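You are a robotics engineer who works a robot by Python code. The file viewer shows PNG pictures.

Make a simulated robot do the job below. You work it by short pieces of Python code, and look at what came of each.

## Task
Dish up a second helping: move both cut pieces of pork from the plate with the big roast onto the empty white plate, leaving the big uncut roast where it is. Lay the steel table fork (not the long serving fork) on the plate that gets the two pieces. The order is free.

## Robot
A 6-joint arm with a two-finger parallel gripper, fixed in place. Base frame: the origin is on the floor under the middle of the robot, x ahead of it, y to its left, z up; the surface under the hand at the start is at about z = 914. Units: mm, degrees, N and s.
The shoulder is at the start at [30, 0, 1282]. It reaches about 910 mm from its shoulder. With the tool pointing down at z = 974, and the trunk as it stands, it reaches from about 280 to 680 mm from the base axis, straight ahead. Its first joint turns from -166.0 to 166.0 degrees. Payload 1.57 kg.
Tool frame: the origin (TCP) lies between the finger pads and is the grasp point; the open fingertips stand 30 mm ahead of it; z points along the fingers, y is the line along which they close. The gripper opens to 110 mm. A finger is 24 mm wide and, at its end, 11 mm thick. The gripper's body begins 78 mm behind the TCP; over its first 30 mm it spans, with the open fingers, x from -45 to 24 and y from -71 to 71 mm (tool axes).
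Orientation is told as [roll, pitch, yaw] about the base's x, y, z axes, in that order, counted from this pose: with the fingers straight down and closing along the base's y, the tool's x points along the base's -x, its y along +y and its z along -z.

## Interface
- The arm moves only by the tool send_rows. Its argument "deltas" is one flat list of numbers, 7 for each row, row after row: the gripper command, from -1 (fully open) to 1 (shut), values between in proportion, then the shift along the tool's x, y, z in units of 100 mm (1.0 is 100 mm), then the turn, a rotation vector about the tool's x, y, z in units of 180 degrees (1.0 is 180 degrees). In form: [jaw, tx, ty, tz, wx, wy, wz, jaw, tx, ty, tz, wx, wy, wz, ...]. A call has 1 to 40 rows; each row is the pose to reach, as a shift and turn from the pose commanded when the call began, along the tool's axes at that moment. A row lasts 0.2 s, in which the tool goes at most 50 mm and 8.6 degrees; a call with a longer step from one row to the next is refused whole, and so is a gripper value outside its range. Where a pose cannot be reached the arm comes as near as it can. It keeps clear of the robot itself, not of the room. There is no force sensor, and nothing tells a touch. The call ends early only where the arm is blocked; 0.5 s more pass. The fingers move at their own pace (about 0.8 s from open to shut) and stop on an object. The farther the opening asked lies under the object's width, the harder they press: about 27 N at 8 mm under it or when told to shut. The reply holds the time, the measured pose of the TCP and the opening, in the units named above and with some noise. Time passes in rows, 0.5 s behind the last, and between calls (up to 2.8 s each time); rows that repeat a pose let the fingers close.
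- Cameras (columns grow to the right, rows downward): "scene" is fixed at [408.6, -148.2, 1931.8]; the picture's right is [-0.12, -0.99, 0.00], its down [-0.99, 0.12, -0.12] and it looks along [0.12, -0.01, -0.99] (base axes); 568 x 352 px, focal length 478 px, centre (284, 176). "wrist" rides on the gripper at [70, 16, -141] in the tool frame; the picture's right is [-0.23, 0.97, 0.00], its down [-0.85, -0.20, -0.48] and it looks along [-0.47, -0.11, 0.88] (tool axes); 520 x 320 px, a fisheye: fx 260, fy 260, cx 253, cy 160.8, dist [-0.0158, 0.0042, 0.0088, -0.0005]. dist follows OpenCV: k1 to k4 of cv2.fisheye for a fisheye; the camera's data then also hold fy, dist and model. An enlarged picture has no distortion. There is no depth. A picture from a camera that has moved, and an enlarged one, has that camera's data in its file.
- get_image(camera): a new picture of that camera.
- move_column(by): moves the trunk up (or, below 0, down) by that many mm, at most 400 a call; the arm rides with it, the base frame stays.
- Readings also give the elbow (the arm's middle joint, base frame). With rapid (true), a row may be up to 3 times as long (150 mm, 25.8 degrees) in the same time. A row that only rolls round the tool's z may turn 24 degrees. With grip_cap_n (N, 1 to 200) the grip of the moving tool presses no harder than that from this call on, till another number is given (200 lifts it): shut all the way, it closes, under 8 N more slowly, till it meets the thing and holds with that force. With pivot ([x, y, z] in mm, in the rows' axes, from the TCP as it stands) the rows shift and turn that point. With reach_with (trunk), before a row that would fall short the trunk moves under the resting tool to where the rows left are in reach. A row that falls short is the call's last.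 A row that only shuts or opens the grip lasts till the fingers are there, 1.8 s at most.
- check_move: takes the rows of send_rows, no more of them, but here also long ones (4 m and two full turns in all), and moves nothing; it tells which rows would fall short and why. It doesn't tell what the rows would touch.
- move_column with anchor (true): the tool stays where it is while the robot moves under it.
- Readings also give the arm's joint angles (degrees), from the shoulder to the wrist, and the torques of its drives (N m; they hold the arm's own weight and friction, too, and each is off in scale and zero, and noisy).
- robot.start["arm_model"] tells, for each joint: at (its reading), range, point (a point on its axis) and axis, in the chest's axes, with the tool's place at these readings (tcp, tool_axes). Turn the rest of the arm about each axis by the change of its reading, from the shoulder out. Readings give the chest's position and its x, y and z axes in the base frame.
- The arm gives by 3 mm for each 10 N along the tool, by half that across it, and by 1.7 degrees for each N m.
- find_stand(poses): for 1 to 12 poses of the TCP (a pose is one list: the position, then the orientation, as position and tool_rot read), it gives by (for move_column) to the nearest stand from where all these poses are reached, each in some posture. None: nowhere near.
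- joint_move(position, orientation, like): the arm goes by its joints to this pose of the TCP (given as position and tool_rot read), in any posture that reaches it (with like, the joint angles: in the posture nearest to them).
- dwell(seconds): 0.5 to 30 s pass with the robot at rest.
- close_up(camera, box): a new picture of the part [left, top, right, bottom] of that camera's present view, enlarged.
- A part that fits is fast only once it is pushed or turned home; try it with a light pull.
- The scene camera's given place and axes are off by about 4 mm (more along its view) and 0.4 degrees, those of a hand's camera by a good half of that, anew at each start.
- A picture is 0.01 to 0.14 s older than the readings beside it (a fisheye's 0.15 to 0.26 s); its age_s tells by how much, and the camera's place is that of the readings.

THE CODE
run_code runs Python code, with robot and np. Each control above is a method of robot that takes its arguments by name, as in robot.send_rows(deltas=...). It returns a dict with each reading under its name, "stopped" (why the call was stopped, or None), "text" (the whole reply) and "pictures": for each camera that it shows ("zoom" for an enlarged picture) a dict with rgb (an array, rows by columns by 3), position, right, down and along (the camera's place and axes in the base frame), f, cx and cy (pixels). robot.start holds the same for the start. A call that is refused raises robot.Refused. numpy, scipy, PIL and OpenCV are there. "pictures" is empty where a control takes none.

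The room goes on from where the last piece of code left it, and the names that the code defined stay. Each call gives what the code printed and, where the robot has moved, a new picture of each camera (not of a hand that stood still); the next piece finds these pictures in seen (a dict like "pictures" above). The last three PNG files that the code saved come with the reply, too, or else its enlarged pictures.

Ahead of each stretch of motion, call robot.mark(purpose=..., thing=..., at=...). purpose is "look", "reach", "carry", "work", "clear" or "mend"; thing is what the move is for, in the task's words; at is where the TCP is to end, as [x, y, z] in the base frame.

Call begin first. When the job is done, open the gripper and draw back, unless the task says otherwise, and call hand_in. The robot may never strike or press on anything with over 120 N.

Request:
begin()

```text
The code runs in /workdir/runs/start0.
t: 0.0
position: [487.8, 239.0, 1147.7]
tool_rot: [0.1, 0.0, 0.1]
opening: 110.1
joint angles: [-27.6, 36.2, 0.0, 87.7, -17.9, 65.7, 9.7]
joint torques: [-0.5, -19.43, 1.29, -6.34, -0.07, -0.05, 0.08]
elbow: [238.2, 108.2, 1537.9]
trunk travel left (down, up): [-275.0, 315.0]
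chest position: [0.4, 0.6, 1282.2]
chest axes: [[1.0, -0.0002, 0.0], [0.0002, 1.0, 0.0], [0.0, 0.0, 1.0]]
at 0 s; pictures: scene, wrist
```

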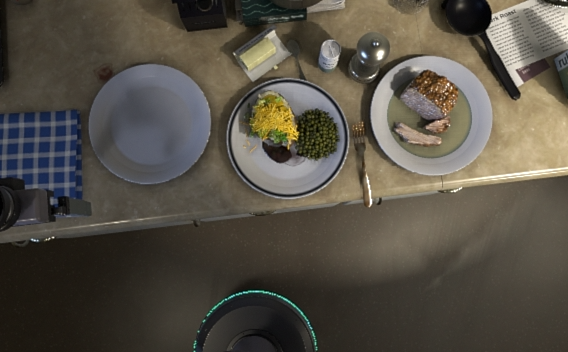

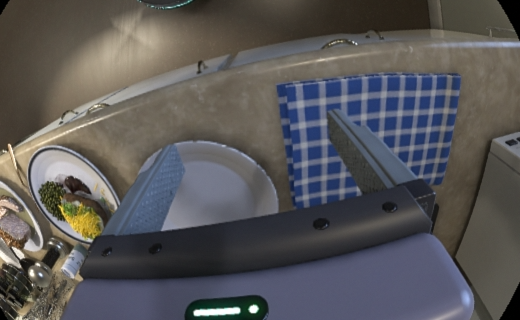

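```python
import numpy as np, cv2
from PIL import Image
print(robot.start.keys())
print({k:v for k,v in robot.start.items() if k not in ('pictures','text')})
for k,p in robot.start['pictures'].items():
    print(k,{a:b for a,b in p.items() if a!='rgb'})
z1=robot.close_up(camera='scene',box=[370,50,500,180])
z2=robot.close_up(camera='scene',box=[320,110,420,215])
z3=robot.close_up(camera='scene',box=[0,0,568,352])
for z in (z1,z2,z3):
    print({a:(b if a!='rgb' else b.shape) for a,b in z['pictures']['zoom'].items()})
```

```text
dict_keys(['stopped', 'text', 't', 'position', 'tool_rot', 'opening', 'joint angles', 'joint torques', 'elbow', 'trunk travel left (down, up)', 'chest position', 'chest axes', 'pictures', 'arm_model'])
{'stopped': None, 't': 0.0, 'position': [487.8, 239.0, 1147.7], 'tool_rot': [0.1, 0.0, 0.1], 'opening': 110.1, 'joint angles': [-27.6, 36.2, 0.0, 87.7, -17.9, 65.7, 9.7], 'joint torques': [-0.5, -19.43, 1.29, -6.34, -0.07, -0.05, 0.08], 'elbow': [238.2, 108.2, 1537.9], 'trunk travel left (down, up)': [-275.0, 315.0], 'chest position': [0.4, 0.6, 1282.2], 'chest axes': [[1.0, -0.0002, 0.0], [0.0002, 1.0, 0.0], [0.0, 0.0, 1.0]], 'arm_model': {'at': [-27.57, 36.22, 0.0, 87.71, -17.91, 65.74, 9.67], 'range': [[-164.0, 164.0], [-84.0, 118.0], [0.0, 0.0], [2.0, 147.0], [-164.0, 164.0], [-164.0, 164.0], [-172.0, 172.0]], 'point': [[30.0, 0.0, -161.9], [30.0, 0.0, 0.0], [83.9, 28.1, 83.1], [235.9, 107.5, 255.3], [328.5, 155.8, 229.0], [487.0, 238.5, 108.8], [487.0, 238.5, 38.8]], 'axis': [[0.0, 0.0, -1.0], [-0.4628, 0.8865, 0.0], [0.0, 0.0, 0.0], [-0.4628, 0.8865, 0.0], [0.7355, 0.3839, -0.5582], [-0.1452, 0.8537, -0.5001], [0.0, 0.0, -1.0]], 'slides': [False, False, False, False, False, False, False], 'tcp': [487.0, 238.5, -134.2], 'tool_axes': [[-1.0, 0.0003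, 0.0], [0.0003, 1.0, 0.0], [0.0, 0.0, -1.0]]}}
scene {'position': array([ 408.6, -148.2, 1931.8]), 'right': array([-0.119 , -0.9929,  0.    ]), 'down': array([-0.9852,  0.1181, -0.1242]), 'along': array([ 0.1233, -0.0148, -0.9923]), 'f': 477.6, 'cx': 284.0, 'cy': 176.0, 'age_s': 0.046}
wrist {'position': array([ 416. ,  256. , 1288.9]), 'right': array([ 0.2269,  0.9739, -0.001 ]), 'down': array([ 0.8554, -0.1989,  0.4782]), 'along': array([ 0.4655, -0.1093, -0.8782]), 'f': 260.0, 'cx': 253.0, 'cy': 160.8, 'fy': 260.0, 'dist': array([-0.0158,  0.0042,  0.0088, -0.0005]), 'model': 'fisheye', 'age_s': 0.203}
{'position': array([ 408.6, -148.2, 1931.8]), 'right': array([-0.119 , -0.9929,  0.    ]), 'down': array([-0.9852,  0.1181, -0.1242]), 'along': array([ 0.1233, -0.0148, -0.9923]), 'f': 1293.1, 'cx': -124.9, 'cy': 341.2, 'age_s': 0.046, 'rgb': (352, 568, 3)}
{'position': array([ 408.6, -148.2, 1931.8]), 'right': array([-0.119 , -0.9929,  0.    ]), 'down': array([-0.9852,  0.1181, -0.1242]), 'along': array([ 0.1233, -0.0148, -0.9923]), 'f': 1601.0, 'cx': -4.3, 'cy': 221.3, 'age_s': 0.046, 'rgb': (352, 568, 3)}
{'position': array([ 408.6, -148.2, 1931.8]), 'right': array([-0.119 , -0.9929,  0.    ]), 'down': array([-0.9852,  0.1181, -0.1242]), 'along': array([ 0.1233, -0.0148, -0.9923]), 'f': 477.6, 'cx': 284.0, 'cy': 176.0, 'age_s': 0.046, 'rgb': (352, 568, 3)}
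at 0 s; pictures: 002_zoom.png, 003_zoom.png, 004_zoom.png
```

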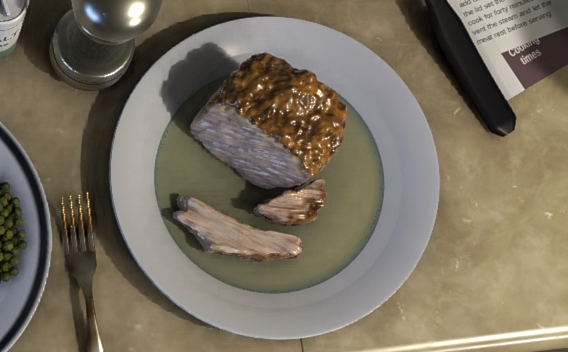

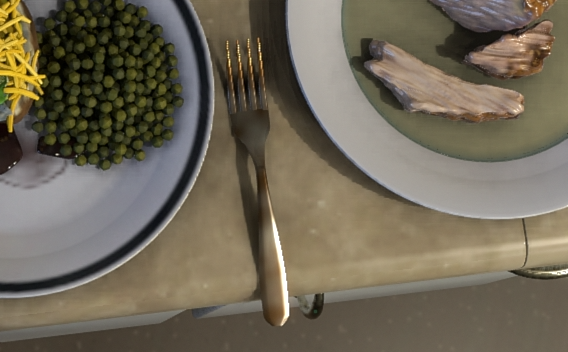

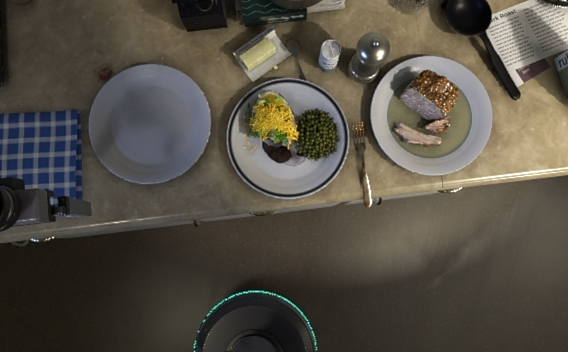

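```python
from scipy.spatial.transform import Rotation as Rot
def ray(p,u,v):
    x=(u-p['cx'])/p['f']; y=(v-p['cy'])/p.get('fy',p['f'])
    if p.get('model')=='fisheye':
        pt=cv2.fisheye.undistortPoints(np.array([[[x,y]]],float),np.eye(3),np.array(p['dist'],float))[0,0]
        x,y=pt
    d=np.array(p['right'])*x+np.array(p['down'])*y+np.array(p['along'])
    return np.array(p['position'],float),d/np.linalg.norm(d)
def atz(p,u,v,z):
    o,d=ray(p,u,v); return o+d*(z-o[2])/d[2]
def proj(p,X):
    X=np.array(X,float)-np.array(p['position'])
    c=np.array([X@p['right'],X@p['down'],X@p['along']])
    if p.get('model')=='fisheye':
        r=np.hypot(c[0],c[1]); th=np.arctan2(r,c[2]); k=p['dist']
        td=th*(1+k[0]*th**2+k[1]*th**4+k[2]*th**6+k[3]*th**8)
        return np.array([p['cx']+p['f']*td*c[0]/r,p['cy']+p['fy']*td*c[1]/r])
    return np.array([p['cx']+p['f']*c[0]/c[2],p['cy']+p['f']*c[1]/c[2]])
def tri(rs):
    A=np.zeros((3,3));b=np.zeros(3)
    for o,d in rs:
        M=np.eye(3)-np.outer(d,d);A+=M;b+=M@o
    X=np.linalg.solve(A,b)
    return X,[np.linalg.norm((np.eye(3)-np.outer(d,d))@(X-o)) for o,d in rs]
def cu(cam,box):
    return robot.close_up(camera=cam,box=box)['pictures']['zoom']
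def save(p,name,s=2):
    im=p['rgb'] if isinstance(p,dict) else p
    Image.fromarray(im).resize((im.shape[1]*s,im.shape[0]*s),Image.BICUBIC).save(name)
S0=robot.start['pictures']['scene']; W0=robot.start['pictures']['wrist']
Z1=z1['pictures']['zoom'];Z2=z2['pictures']['zoom']
Zp=cu('scene',[385,105,465,155])
Ze=cu('scene',[70,55,230,195])
Zt=cu('scene',[220,0,480,130])
save(Zp,'a.png');save(Ze,'b.png');save(Zt,'c.png')
for n,(u,v,z) in dict(plate=(150,124,920),roastplate=(431,115,925),slice=(418,135,935),small=(438,126,935),forktip=(359,123,920),forkend=(368,207,920),pepper=(371,48,1050),pepperb=(365,68,914)).items():
    print(n,atz(S0,u,v,z).round(1))
```

```text
plate [681.5 111.2 920. ]
roastplate [ 627.7 -494.1  925. ]
slice [ 585.8 -456.4  935. ]
small [ 600.  -501.7  935. ]
forktip [ 629.8 -338.3  920. ]
forkend [ 447.5 -332.   920. ]
pepper [ 744.8 -357.2 1050. ]
pepperb [ 752.6 -369.8  914. ]
at 0 s; pictures: a.png, b.png, c.png
```

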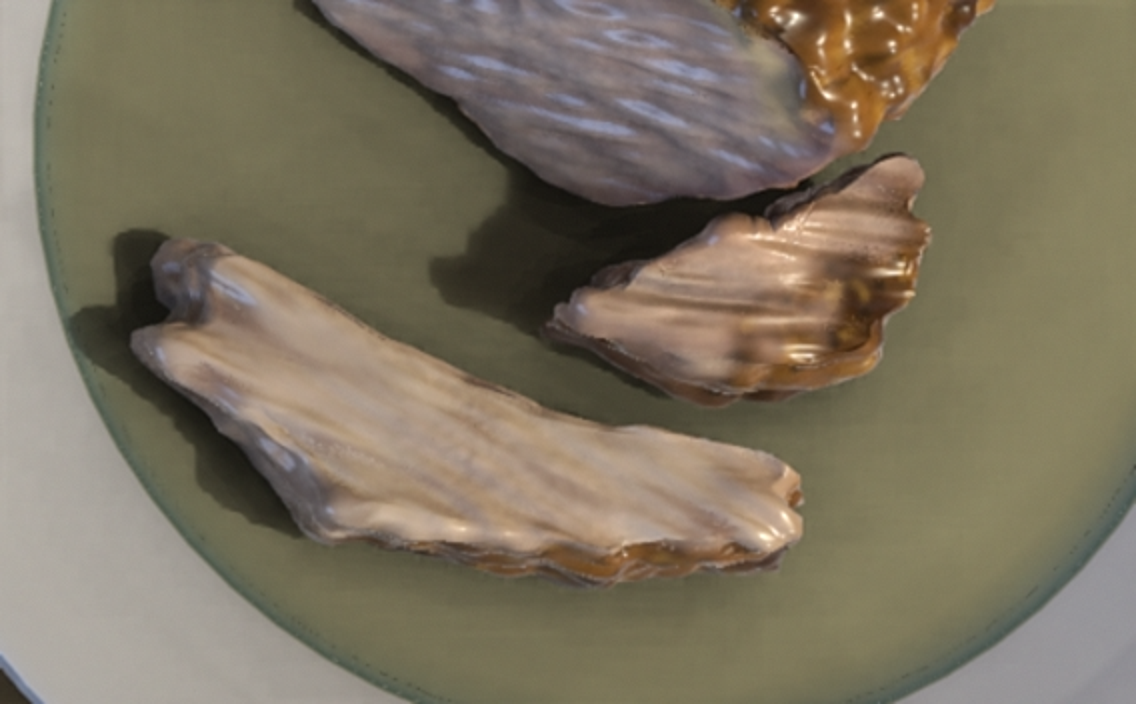

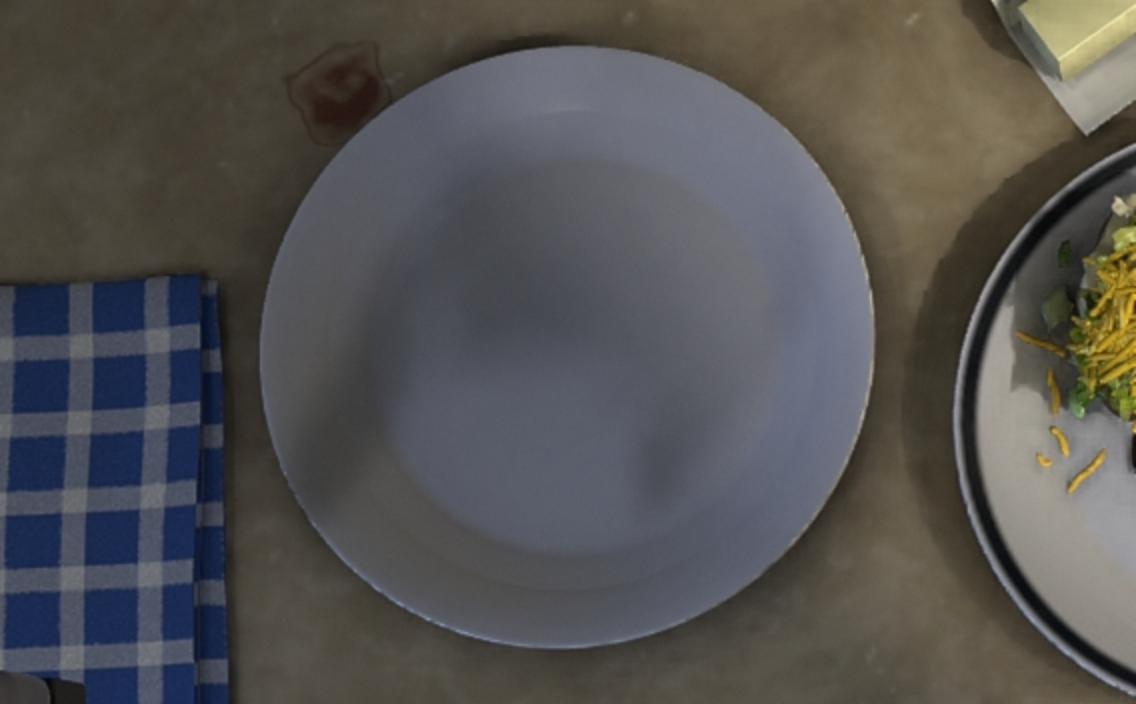

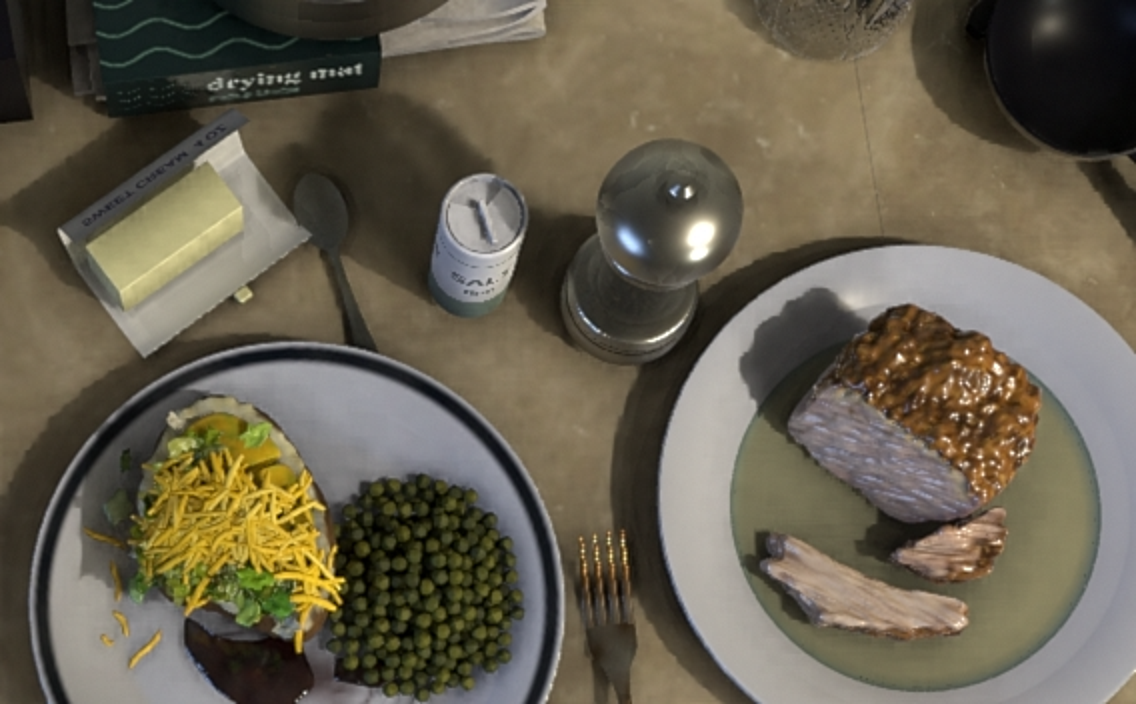

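```python
Wa=cu('wrist',[0,130,130,290])
Wb=cu('wrist',[100,110,320,250])
Wf=robot.get_image(camera='wrist')['pictures']['wrist']
save(Wa,'a.png');save(Wb,'b.png');save(Wf,'c.png')
```

```text
at 0 s; pictures: a.png, b.png, c.png
```

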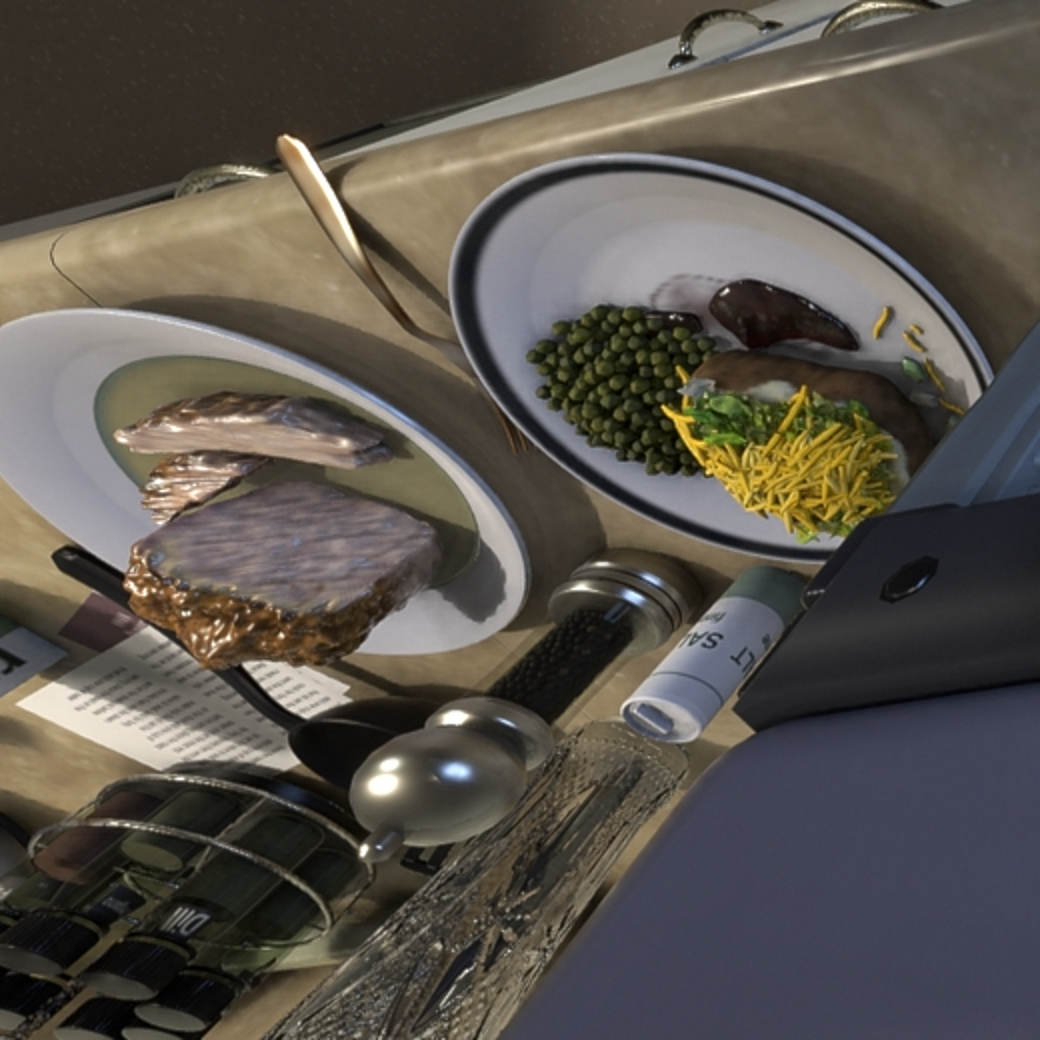

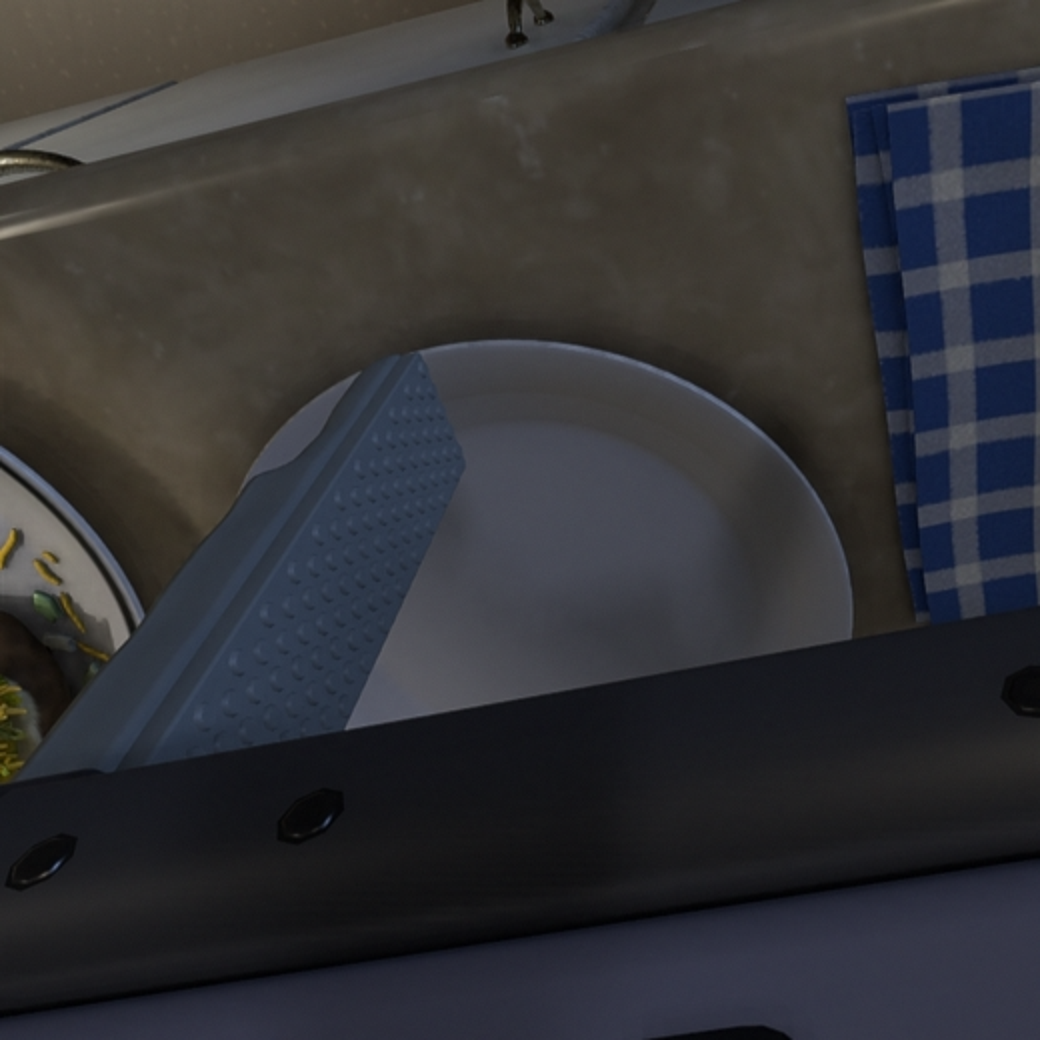

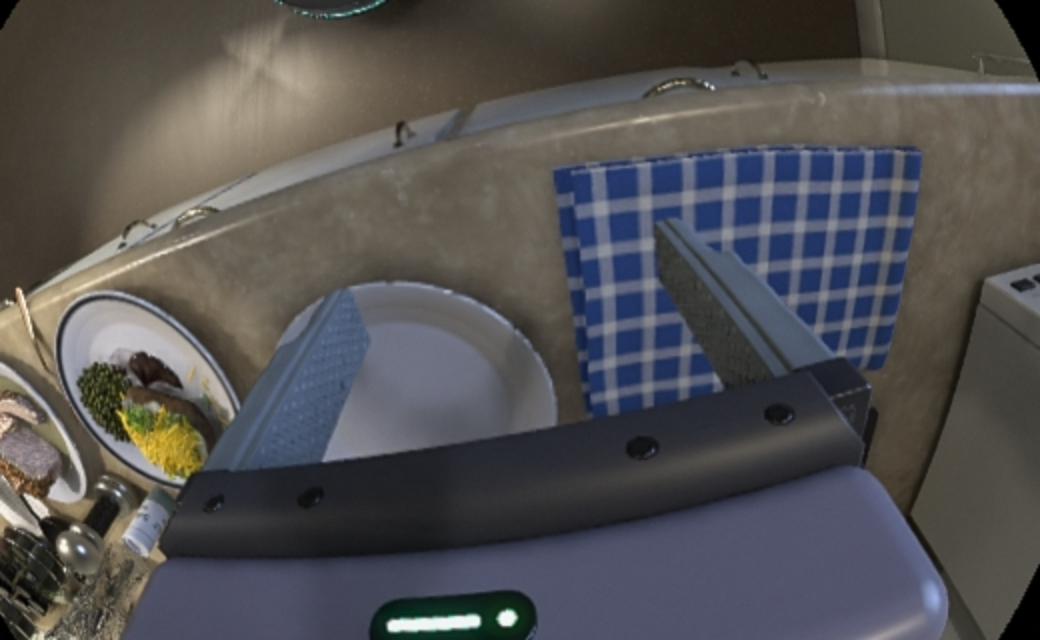

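```python
def T(*a):
    X,e=tri([ray(p,u/s,v/s) for p,u,v,s in a]); return X.round(1),np.round(e,1)
print('fork end',T((Wa,285,136,2),(Z2,277,325,1)))
print('fork tine tip',T((Wa,520,452,2),(Z2,259,39,1)))
print('slice right',T((Wa,116,436,2),(Zp,795,520,2)))
print('slice left top',T((Wa,355,465,2),(Zp,190,245,2)))
print('slice left2',T((Wa,385,435,2),(Zp,135,340,2)))
print('small tip far',T((Wa,160,520,2),(Zp,905,158,2)))
print('small tip left',T((Wa,272,459,2),(Zp,550,325,2)))
print('pepper top',T((Wa,368,852,2),(Zt,680,190,2)))
print('salt top',T((Wa,660,720,2),(Zt,487,213,2)))
print('towel corner',T((Wf,555,170,2),(S0,83,199,1)))
print('ladle end',T((Wa,60,555,2),(S0,517,98,1)))
Zf=cu('scene',[335,160,400,215]); Zf2=cu('scene',[335,115,400,170])
Wc=cu('wrist',[0,135,45,200])
save(Zf,'a.png');save(Wc,'b.png');save(Zf2,'c.png')
```

```text
fork end (array([ 446.3, -333.5,  911.3]), array([1.6, 1.6]))
fork tine tip (array([ 629.5, -344.7,  928.7]), array([0.5, 0.5]))
slice right (array([ 560.3, -496.4,  953.5]), array([1.9, 1.9]))
slice left top (array([ 612.9, -417.4,  941.6]), array([3.6, 3.6]))
slice left2 (array([ 604.2, -410.4,  927.2]), array([1.7, 1.7]))
small tip far (array([ 611.4, -519.7,  958.4]), array([2., 2.]))
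small tip left (array([ 599.1, -470.9,  934.8]), array([0.1, 0.1]))
pepper top (array([ 743. , -362. , 1072.9]), array([0.9, 0.9]))
salt top (array([ 768.7, -288.8, 1004.9]), array([1.4, 1.4]))
towel corner (array([525.7, 278.9, 874.6]), array([16.8, 16.8]))
ladle end (array([ 641.1, -685.5,  924.9]), array([1.8, 1.8]))
at 0 s; pictures: a.png, b.png, c.png
```

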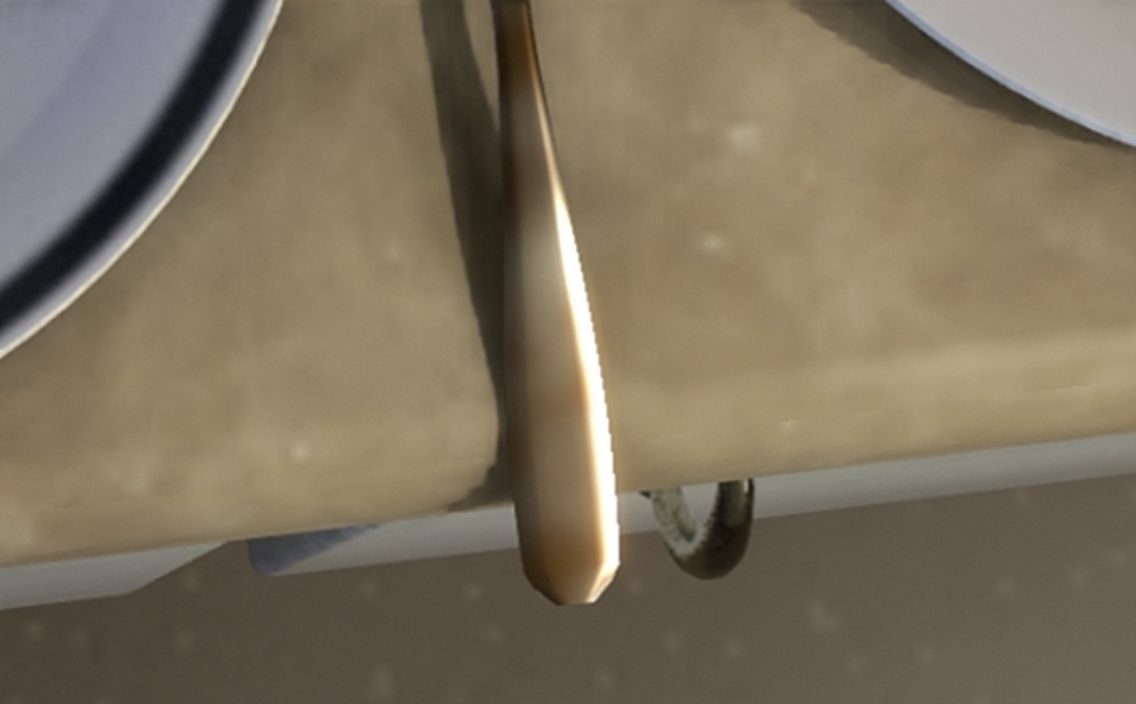

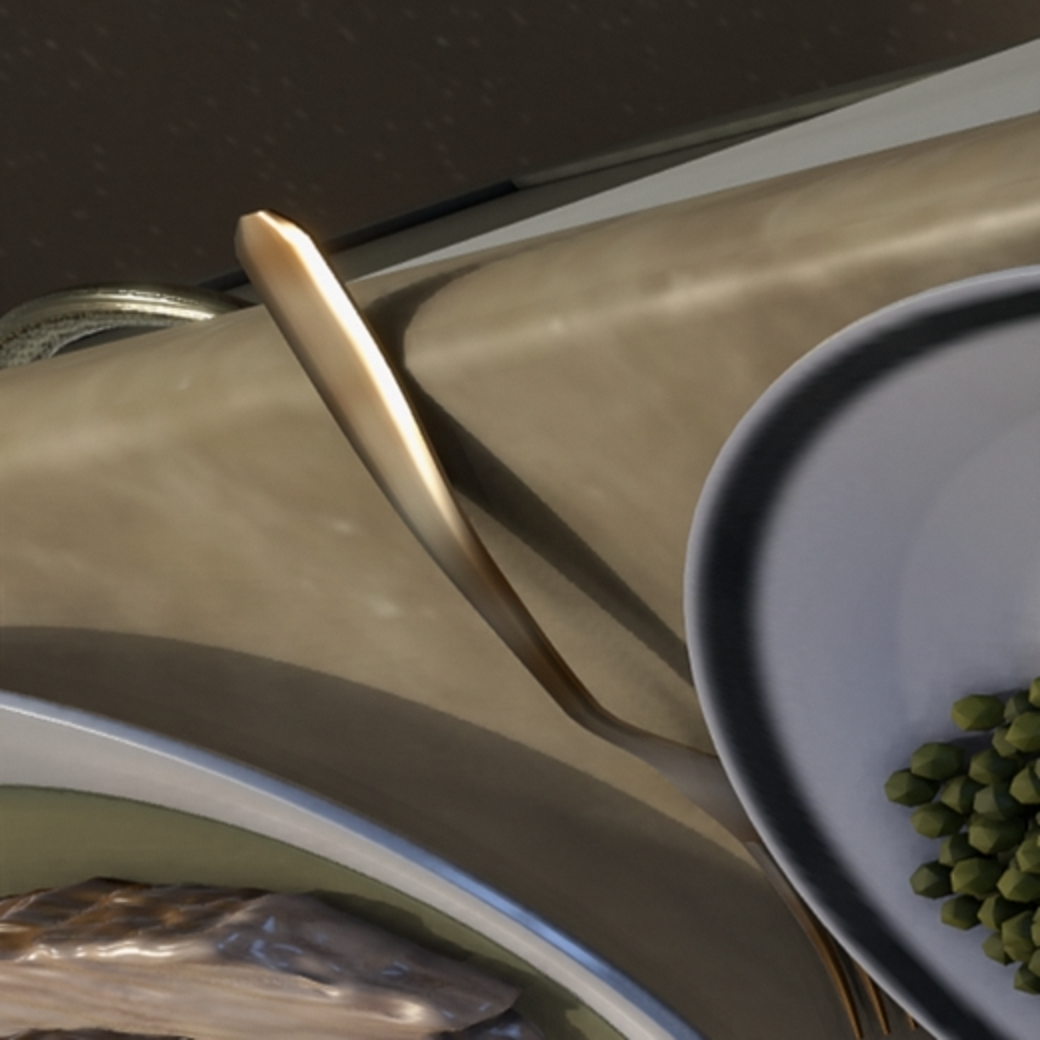

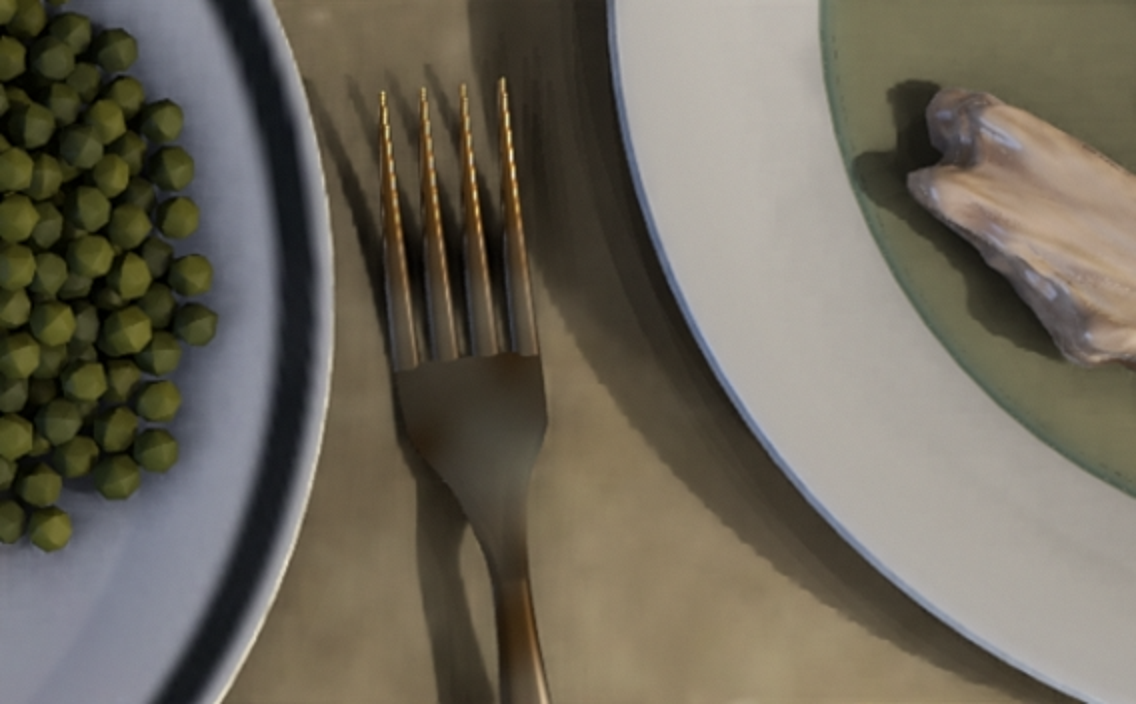

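```python
am=robot.start['arm_model']
P=np.array(am['point']);AX=np.array(am['axis']);Q0=np.array(am['at'])
R0=np.array([[-1,0,0],[0,1,0],[0,0,-1]],float)
def fk(q,chest=np.array([0.4,0.6,1282.2])):
    R=np.eye(3);t=np.zeros(3);pts=[]
    for i in range(7):
        pts.append(R@P[i]+t+chest)
        if i==2: continue
        Ri=Rot.from_rotvec(AX[i]/np.linalg.norm(AX[i])*np.radians(q[i]-Q0[i])).as_matrix()
        t=t+R@(P[i]-Ri@P[i]);R=R@Ri
    return R@np.array(am['tcp'])+t+chest,R@np.array(am['tool_axes']).T,pts
for e in (2,8,12,16,20,25,30,40):
    q=Q0.copy();q[3]=e;_,_,pts=fk(q);print(e,np.linalg.norm(pts[5]-pts[1]).round(1))
def rpy2R(rpy): return Rot.from_euler('xyz',rpy,degrees=True).as_matrix()@R0
def R2rpy(R): return Rot.from_matrix(R@R0.T).as_euler('xyz',degrees=True)
def ortho(p,z,xr,yr,res=0.2):
    xs=np.arange(xr[1],xr[0],-res);ys=np.arange(yr[1],yr[0],-res)
    X,Y=np.meshgrid(xs,ys,indexing='ij')
    D=np.stack([X,Y,np.full_like(X,z)],-1)-p['position']
    c=np.stack([D@p['right'],D@p['down'],D@p['along']],-1)
    u=p['cx']+p['f']*c[...,0]/c[...,2];v=p['cy']+p['f']*c[...,1]/c[...,2]
    im=cv2.remap(p['rgb'],u.astype('f4'),v.astype('f4'),cv2.INTER_CUBIC)
    im=im.copy()
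    for x in range(int(np.ceil(xr[0]/20)*20),int(xr[1]),20):
        r=int((xr[1]-x)/res);im[r,::3]=(255,255,0);cv2.putText(im,str(x),(2,r-2),0,0.45,(255,255,0),1)
    for y in range(int(np.ceil(yr[0]/20)*20),int(yr[1]),20):
        cc=min(int((yr[1]-y)/res),im.shape[1]-1);im[::3,cc]=(255,255,0);cv2.putText(im,str(y),(cc+2,12),0,0.45,(255,255,0),1)
    return im
Zq=cu('scene',[380,85,480,160])
Image.fromarray(ortho(Zq,942,(530,680),(-570,-380))).save('a.png')
Image.fromarray(ortho(Ze,925,(540,820),(-30,250),0.35)).save('b.png')
Image.fromarray(ortho(Z2,922,(430,650),(-420,-260),0.25)).save('c.png')
```

```text
2 661.2
8 663.5
12 664.0
16 663.7
20 662.7
25 660.2
30 656.4
40 645.2
Traceback (most recent call last):
  File "code5", line 32, in <module>
    Image.fromarray(ortho(Ze,925,(540,820),(-30,250),0.35)).save('b.png')
                    ~~~~~^^^^^^^^^^^^^^^^^^^^^^^^^^^^^^^^^
  File "code5", line 26, in ortho
    r=int((xr[1]-x)/res);im[r,::3]=(255,255,0);cv2.putText(im,str(x),(2,r-2),0,0.45,(255,255,0),1)
                         ~~^^^^^^^
IndexError: index 800 is out of bounds for axis 0 with size 800
at 0 s; pictures: a.png
```

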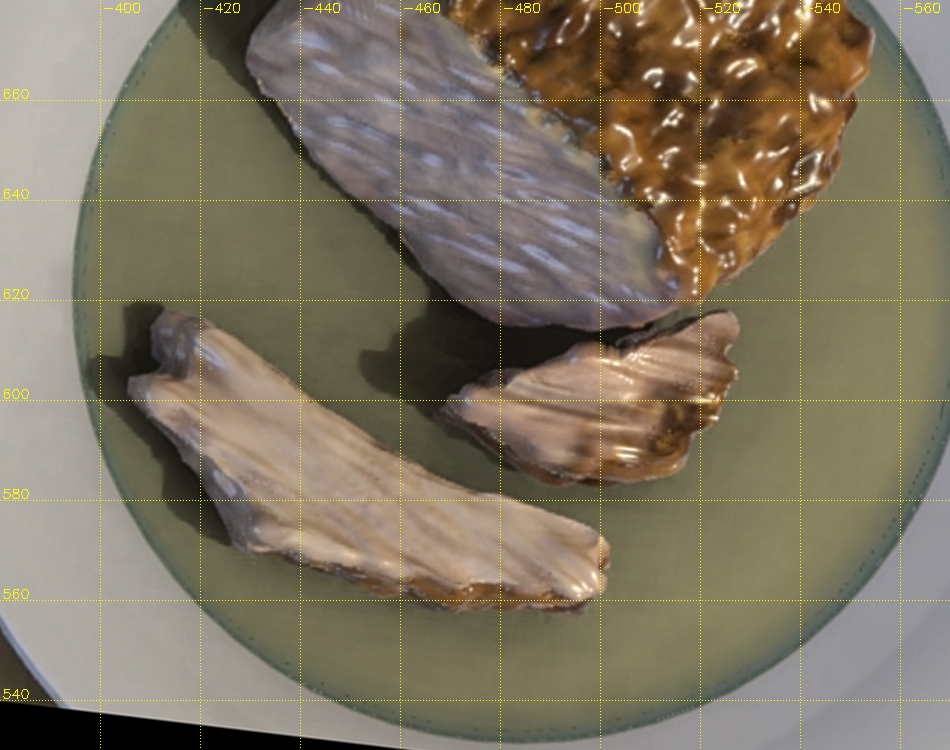

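```python
def ortho(p,z,xr,yr,res=0.2,grid=20):
    xs=np.arange(xr[1],xr[0],-res);ys=np.arange(yr[1],yr[0],-res)
    X,Y=np.meshgrid(xs,ys,indexing='ij')
    D=np.stack([X,Y,np.full_like(X,z)],-1)-p['position']
    c=np.stack([D@p['right'],D@p['down'],D@p['along']],-1)
    if p.get('model')=='fisheye':
        r=np.hypot(c[...,0],c[...,1]); th=np.arctan2(r,c[...,2]); k=p['dist']
        td=th*(1+k[0]*th**2+k[1]*th**4+k[2]*th**6+k[3]*th**8)
        u=p['cx']+p['f']*td*c[...,0]/r; v=p['cy']+p['fy']*td*c[...,1]/r
    else:
        u=p['cx']+p['f']*c[...,0]/c[...,2];v=p['cy']+p['f']*c[...,1]/c[...,2]
    im=cv2.remap(p['rgb'],u.astype('f4'),v.astype('f4'),cv2.INTER_CUBIC).copy()
    if grid:
      for x in range(int(np.ceil(xr[0]/grid)*grid),int(xr[1]),grid):
        r=min(int((xr[1]-x)/res),im.shape[0]-1);im[r,::4]=(255,255,0);cv2.putText(im,str(x),(2,r-2),0,0.45,(255,255,0),1)
      for y in range(int(np.ceil(yr[0]/grid)*grid),int(yr[1]),grid):
        cc=min(int((yr[1]-y)/res),im.shape[1]-1);im[::4,cc]=(255,255,0);cv2.putText(im,str(y),(cc+2,12),0,0.45,(255,255,0),1)
    return im
def enh(p,lo,hi):
    q=dict(p);q['rgb']=np.clip((p['rgb'].astype(float)-lo)*255/(hi-lo),0,255).astype('u1');return q
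Wb2=cu('wrist',[130,130,290,230])
Image.fromarray(ortho(enh(Ze,50,140),920,(540,820),(-30,250),0.35)).save('a.png')
Image.fromarray(ortho(enh(Wb2,40,130),920,(540,820),(-30,250),0.35)).save('b.png')
Image.fromarray(ortho(Z2,922,(430,650),(-420,-260),0.25)).save('c.png')
```

```text
at 0 s; pictures: a.png, b.png, c.png
```

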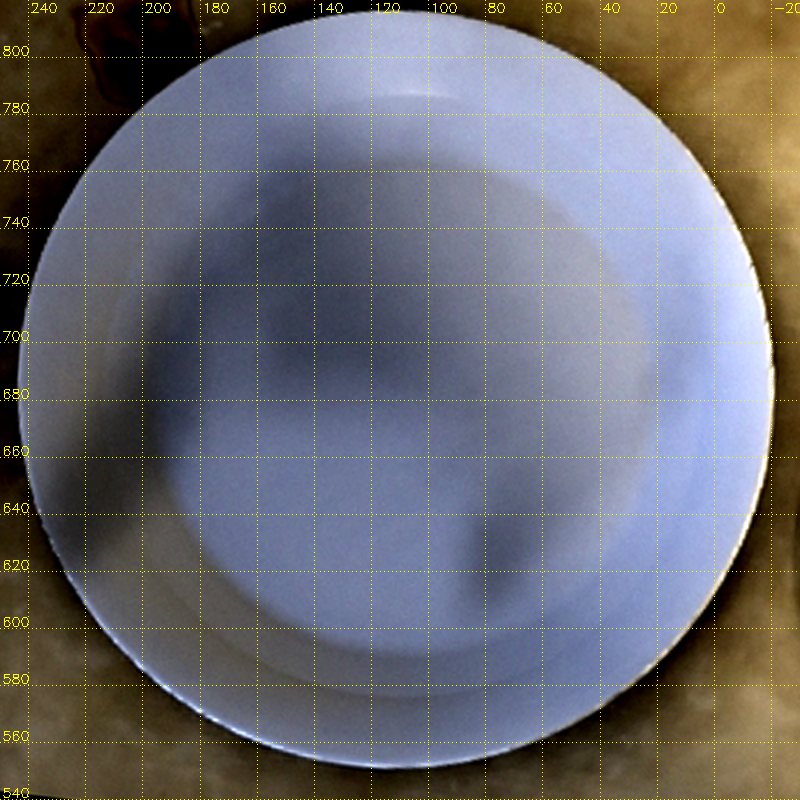

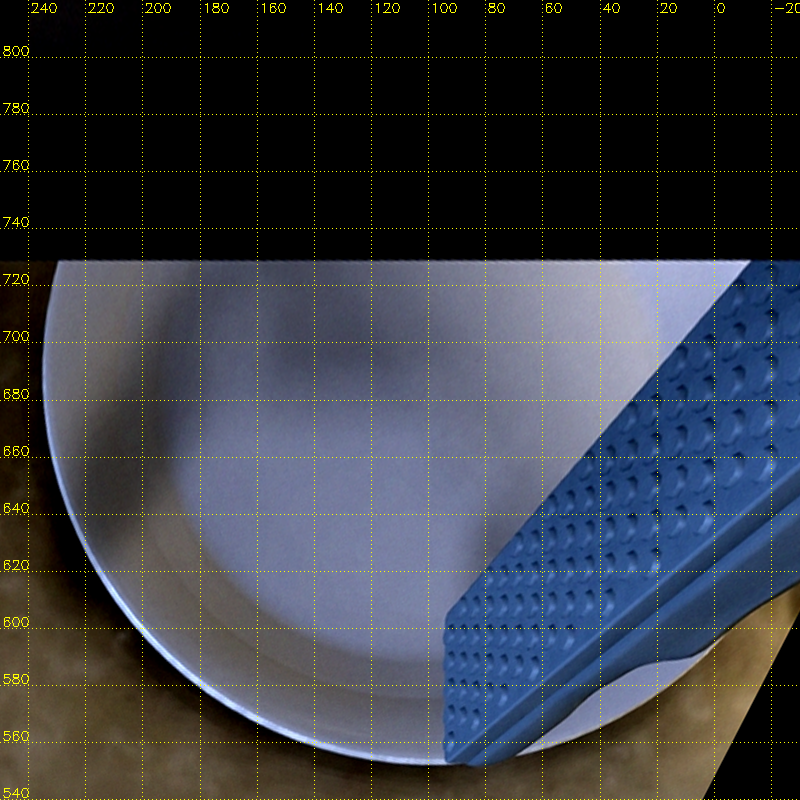

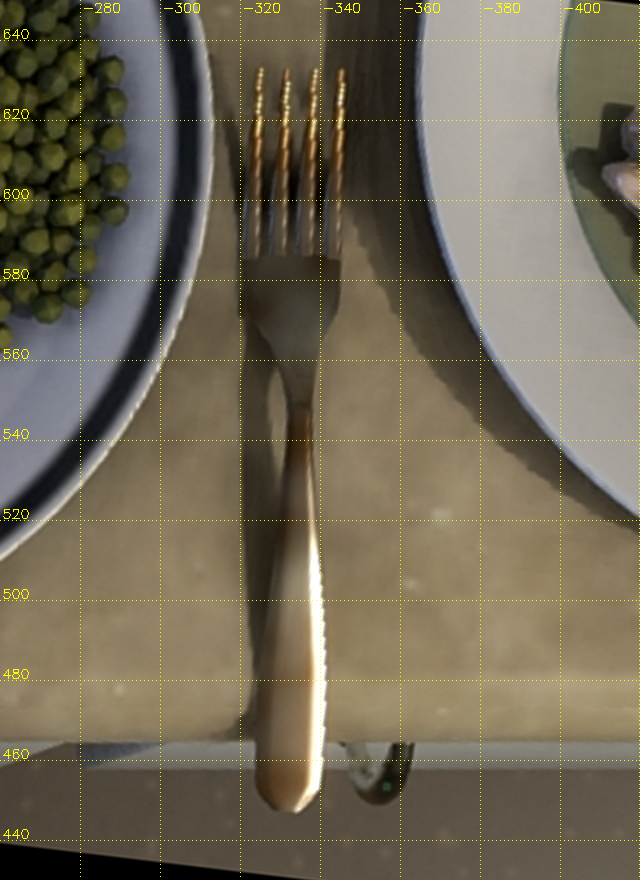

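```python
def ori(yaw,pitch,roll=0):
    # yaw about z, roll about the (yawed) x first, then pitch about the closing axis; pitch>0 -> fingers point to yawed -x
    return (Rot.from_euler('z',yaw,degrees=True)*Rot.from_euler('x',roll,degrees=True)*Rot.from_euler('y',pitch,degrees=True)).as_matrix()@R0
def wristr(tip,R):
    w=np.array(tip)-273*R[:,2]; return np.hypot(w[0]-30.4,w[1]-0.6),w
tip=[582,-445,926]
for yaw in (68,72,76):
  for pitch in (0,15,20,25,30):
    print(yaw,pitch,[ (roll,round(wristr(tip,ori(yaw,pitch,roll))[0])) for roll in (0,-4,-8,-12,-15)])
tip2=[599,-496,926]
for yaw in (-20,-10,0):
    print(yaw,[ (p,round(wristr(tip2,ori(yaw,p))[0])) for p in (-20,-25,-28,-30,-33,-36)])
print('roast top R',T((Wa,135,555,2),(Z1,312,176,1)))
print('roast top L',T((Wa,375,590,2),(Z1,210,106,1)))
print('roast far',T((Wa,210,665,2),(Z1,343,103,1)))
for R,tp in ((ori(72,22,-7),tip),(ori(-12,-30),tip2)):
    pos=np.array(tp)-30*R[:,2]
    print(pos.round(1),R2rpy(R).round(1),robot.find_stand(poses=[list(map(float,pos))+list(map(float,R2rpy(R)))])['text'])
```

```text
68 0 [(0, 709), (-4, 691), (-8, 673), (-12, 655), (-15, 642)]
68 15 [(0, 692), (-4, 674), (-8, 656), (-12, 638), (-15, 625)]
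68 20 [(0, 688), (-4, 670), (-8, 653), (-12, 635), (-15, 622)]
68 25 [(0, 684), (-4, 667), (-8, 650), (-12, 634), (-15, 621)]
68 30 [(0, 682), (-4, 666), (-8, 649), (-12, 633), (-15, 621)]
72 0 [(0, 709), (-4, 691), (-8, 674), (-12, 656), (-15, 644)]
72 15 [(0, 687), (-4, 669), (-8, 652), (-12, 634), (-15, 622)]
72 20 [(0, 681), (-4, 664), (-8, 647), (-12, 630), (-15, 617)]
72 25 [(0, 677), (-4, 660), (-8, 643), (-12, 626), (-15, 614)]
72 30 [(0, 673), (-4, 656), (-8, 640), (-12, 624), (-15, 612)]
76 0 [(0, 709), (-4, 692), (-8, 675), (-12, 658), (-15, 646)]
76 15 [(0, 682), (-4, 665), (-8, 648), (-12, 631), (-15, 618)]
76 20 [(0, 675), (-4, 658), (-8, 641), (-12, 624), (-15, 612)]
76 25 [(0, 669), (-4, 652), (-8, 636), (-12, 619), (-15, 607)]
76 30 [(0, 663), (-4, 647), (-8, 631), (-12, 616), (-15, 604)]
-20 [(-20, 669), (-25, 649), (-28, 637), (-30, 630), (-33, 619), (-36, 608)]
-10 [(-20, 677), (-25, 659), (-28, 649), (-30, 642), (-33, 632), (-36, 623)]
0 [(-20, 687), (-25, 672), (-28, 664), (-30, 658), (-33, 650), (-36, 643)]
roast top R (array([ 613. , -504.1,  980.4]), array([0.8, 0.8]))
roast top L (array([ 678.6, -441.3,  963.9]), array([1.2, 1.2]))
roast far (array([ 676.4, -531.5,  986.3]), array([12.6, 12.6]))
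[ 582.2 -433.3  953.6] [-7.5 21.8 69.2] by: None
[ 584.3 -492.9  952. ] [  0. -30. -12.] by: None
at 0 s; pictures: scene, wrist
```

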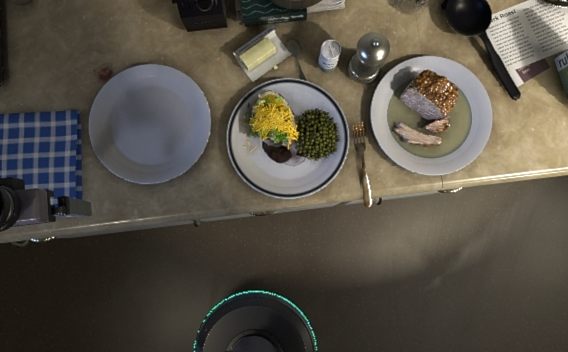

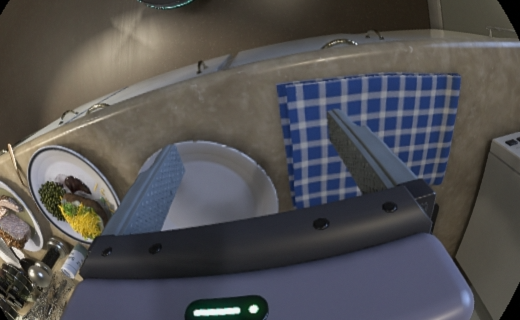

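```python
cur_p=np.array(robot.start['position'],float);cur_R=rpy2R(robot.start['tool_rot'])
def row(j,p,R,p0=None,Rb=None):
    p0=cur_p if p0 is None else p0; Rb=cur_R if Rb is None else Rb
    return [float(j)]+list(map(float,Rb.T@(np.array(p)-p0)/100))+list(map(float,Rot.from_matrix(Rb.T@R).as_rotvec()/np.pi))
def pose(pos,R): return list(map(float,pos))+list(map(float,R2rpy(R)))
for R,tp in ((ori(72,22,-7),tip),(ori(72,22,-11),tip),(ori(72,22,-15),tip),(ori(-12,-30),tip2),(ori(-12,-35),tip2),(ori(-12,-40),tip2)):
    pos=np.array(tp)-30*R[:,2]
    r=robot.check_move(deltas=row(0,pos+[0,0,100],R)+row(0,pos,R))
    print(pos.round(1),R2rpy(R).round(1),round(wristr(tp,R)[0]),robot.find_stand(poses=[pose(pos,R)])['text'],'|',r['text'])
```

```text
[ 582.2 -433.3  953.6] [-7.5 21.8 69.2] 649 by: None | every row is in reach
[ 580.4 -432.7  953.3] [-11.8  21.6  67.6] 632 by: None | every row is in reach
[ 578.6 -432.1  952.9] [-16.1  21.2  66. ] 616 by: -100.0 | every row is in reach
[ 584.3 -492.9  952. ] [  0. -30. -12.] 639 by: None | every row is in reach
[ 582.2 -492.4  950.6] [  0. -35. -12.] 623 by: -100.0 | every row is in reach
[ 580.1 -492.   949. ] [ -0. -40. -12.] 608 by: -100.0 | every row is in reach
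at 0 s; pictures: scene, wrist
```

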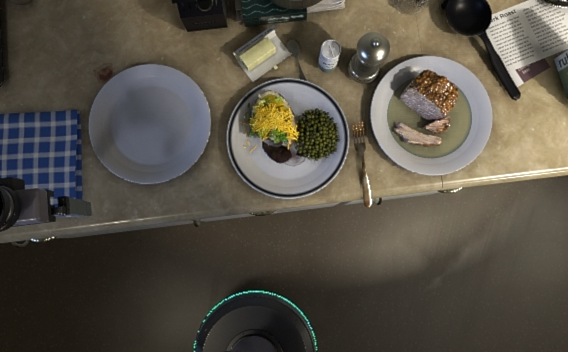

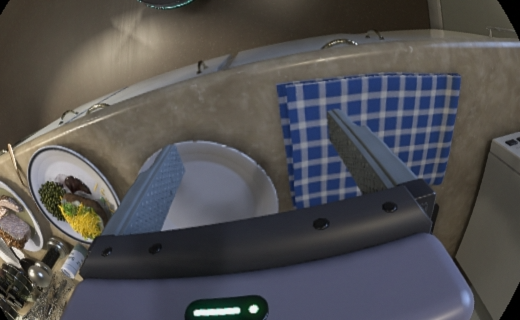

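```python
from scipy.spatial.transform import Slerp
from scipy.interpolate import PchipInterpolator
def jaw(w): return float(np.clip(1-2*w/110,-1,1))
cur_j=-1.0
def plan(wps,vmax=42,wmax=7.0,acc=14,blend=35,end_v=None):
    """wps: list of (pos,R,jaw[,vlimit]); returns list of (jaw,pos,R) with rounded corners and ramped speed"""
    pts=[cur_p]+[np.array(w[0],float) for w in wps];Rs=[cur_R]+[w[1] for w in wps];js=[cur_j]+[w[2] for w in wps]
    vl=[w[3] if len(w)>3 else vmax for w in wps]
    L=[max(np.linalg.norm(pts[i+1]-pts[i]),np.degrees(Rot.from_matrix(Rs[i].T@Rs[i+1]).magnitude())*vmax/wmax,1e-3) for i in range(len(wps))]
    S=np.r_[0,np.cumsum(L)];n=int(S[-1]*2)+2;s=np.linspace(0,S[-1],n);ds=s[1]-s[0]
    Pp=np.stack([np.interp(s,S,[p[k] for p in pts]) for k in range(3)],1)
    Qq=Slerp(S,Rot.from_matrix(np.array(Rs)))(np.clip(s,0,S[-1])).as_quat()
    for i in range(1,n):
        if Qq[i]@Qq[i-1]<0: Qq[i]*=-1
    J=np.interp(s,S,js)
    h=int(blend/ds);Ps=Pp.copy();Qs=Qq.copy()
    for i in range(n):
        k=min(h,i,n-1-i)
        if k>0: Ps[i]=Pp[i-k:i+k+1].mean(0);Qs[i]=Qq[i-k:i+k+1].mean(0)
    v=np.array([vl[min(np.searchsorted(S,x,side='right')-1,len(vl)-1)] for x in s],float)
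    v[0]=0.5;v[-1]=0.5
    for i in range(1,n): v[i]=min(v[i],np.sqrt(v[i-1]**2+2*acc*ds))
    for i in range(n-2,-1,-1): v[i]=min(v[i],np.sqrt(v[i+1]**2+2*acc*ds))
    t=np.r_[0,np.cumsum(ds/(0.5*(v[1:]+v[:-1])))];N=max(int(np.ceil(t[-1])),1)
    out=[]
    for tt in np.linspace(0,t[-1],N+1)[1:]:
        i=min(np.searchsorted(t,tt-1e-9),n-1)
        out.append((J[i],Ps[i],Rot.from_quat(Qs[i]).as_matrix()))
    return out
def rows_of(pl): return sum([row(*x) for x in pl],[])
def run(pl,**kw):
    global cur_p,cur_R,cur_j,last
    last=robot.send_rows(deltas=rows_of(pl),**kw)
    cur_j,cur_p,cur_R=pl[-1][0],np.array(pl[-1][1]),pl[-1][2]
    err=np.array(last['position'])-cur_p
    print(last['text']);print('err',err.round(1),np.degrees(Rot.from_matrix(rpy2R(last['tool_rot'])@cur_R.T).as_rotvec()).round(1))
    return last
def check(pl):
    r=robot.check_move(deltas=rows_of(pl));print(len(pl),'rows:',r['text']);return 'every row is in reach' in r['text']
Rs1=ori(70,18,-10)
g1=np.array([582,-445,928.])-30*Rs1[:,2]
a1=g1-80*Rs1[:,2]
print(g1,a1,wristr(g1+30*Rs1[:,2],Rs1))
pl=plan([(a1+[-10,60,45],Rs1,jaw(56)),(a1,Rs1,jaw(56))])
if check(pl):
    robot.mark(purpose='reach',thing='long cut piece of pork',at=[float(x) for x in g1])
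    run(pl)
```

```text
[ 580.51501569 -434.59403941  956.09823492] [ 576.55505754 -406.84481118 1031.02686139] (np.float64(642.3955842122936), array([ 568.4866428 , -350.30575865, 1183.69393781]))
19 rows: every row is in reach
t: 4.2
position: [573.8, -407.0, 1031.7]
tool_rot: [-10.2, 17.9, 66.8]
opening: 56.1
joint angles: [31.1, 66.5, 0.0, 53.3, -36.6, 57.4, -102.4]
joint torques: [-0.59, -25.57, 1.27, -7.58, -0.32, -0.21, 0.12]
elbow: [311.3, -170.5, 1385.1]
joints allow a turn about the tool's z of: [270.0, -70.0]
trunk travel left (down, up): [-275.0, 315.0]
chest position: [0.5, 0.5, 1282.2]
chest axes: [[1.0, 0.0, -0.0001], [0.0, 1.0, 0.0001], [0.0001, -0.0001, 1.0]]
err [-2.8 -0.2  0.7] [-0.1  0.3 -0.1]
at 4 s; pictures: scene, wrist
```

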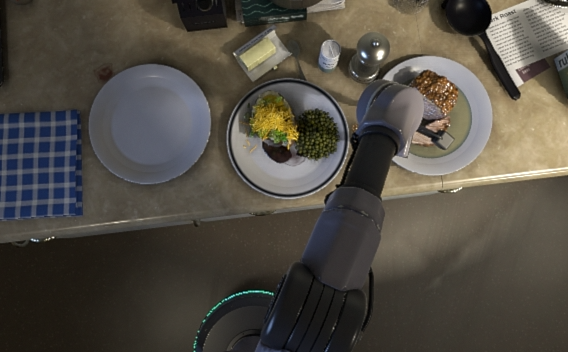

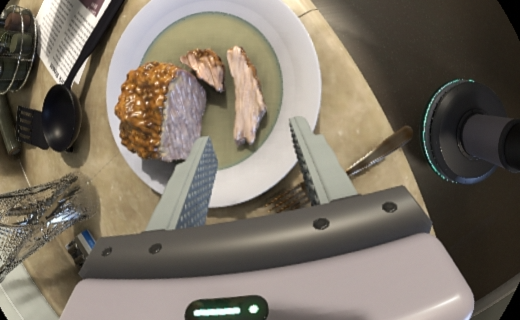

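```python
W1=seen['wrist']
W1z=cu('wrist',[165,35,285,155])
W1p=cu('wrist',[100,0,330,215])
W1f=cu('wrist',[270,110,420,220])
print({a:b for a,b in W1z.items() if a!='rgb'})
print({a:b for a,b in W1.items() if a!='rgb'})
print(fk(last['joint angles'])[0])
save(W1z,'a.png')
Image.fromarray(ortho(W1z,942,(530,680),(-570,-380))).save('b.png')
save(W1p,'c.png')
```

```text
{'position': array([ 526.1, -412.6, 1183.7]), 'right': array([-0.8175,  0.5259, -0.2347]), 'down': array([0.4827, 0.848 , 0.2189]), 'along': array([ 0.3141,  0.0657, -0.9471]), 'f': 980.9, 'cx': 383.2, 'cy': 541.9, 'age_s': 0.22}
{'position': array([ 526.1, -412.6, 1183.7]), 'right': array([-0.8175,  0.5259, -0.2347]), 'down': array([0.4827, 0.848 , 0.2189]), 'along': array([ 0.3141,  0.0657, -0.9471]), 'f': 260.0, 'cx': 253.0, 'cy': 160.8, 'fy': 260.0, 'dist': array([-0.0158,  0.0042,  0.0088, -0.0005]), 'model': 'fisheye', 'age_s': 0.22}
[ 573.99902727 -405.34601791 1032.21994946]
at 4 s; pictures: a.png, b.png, c.png
```

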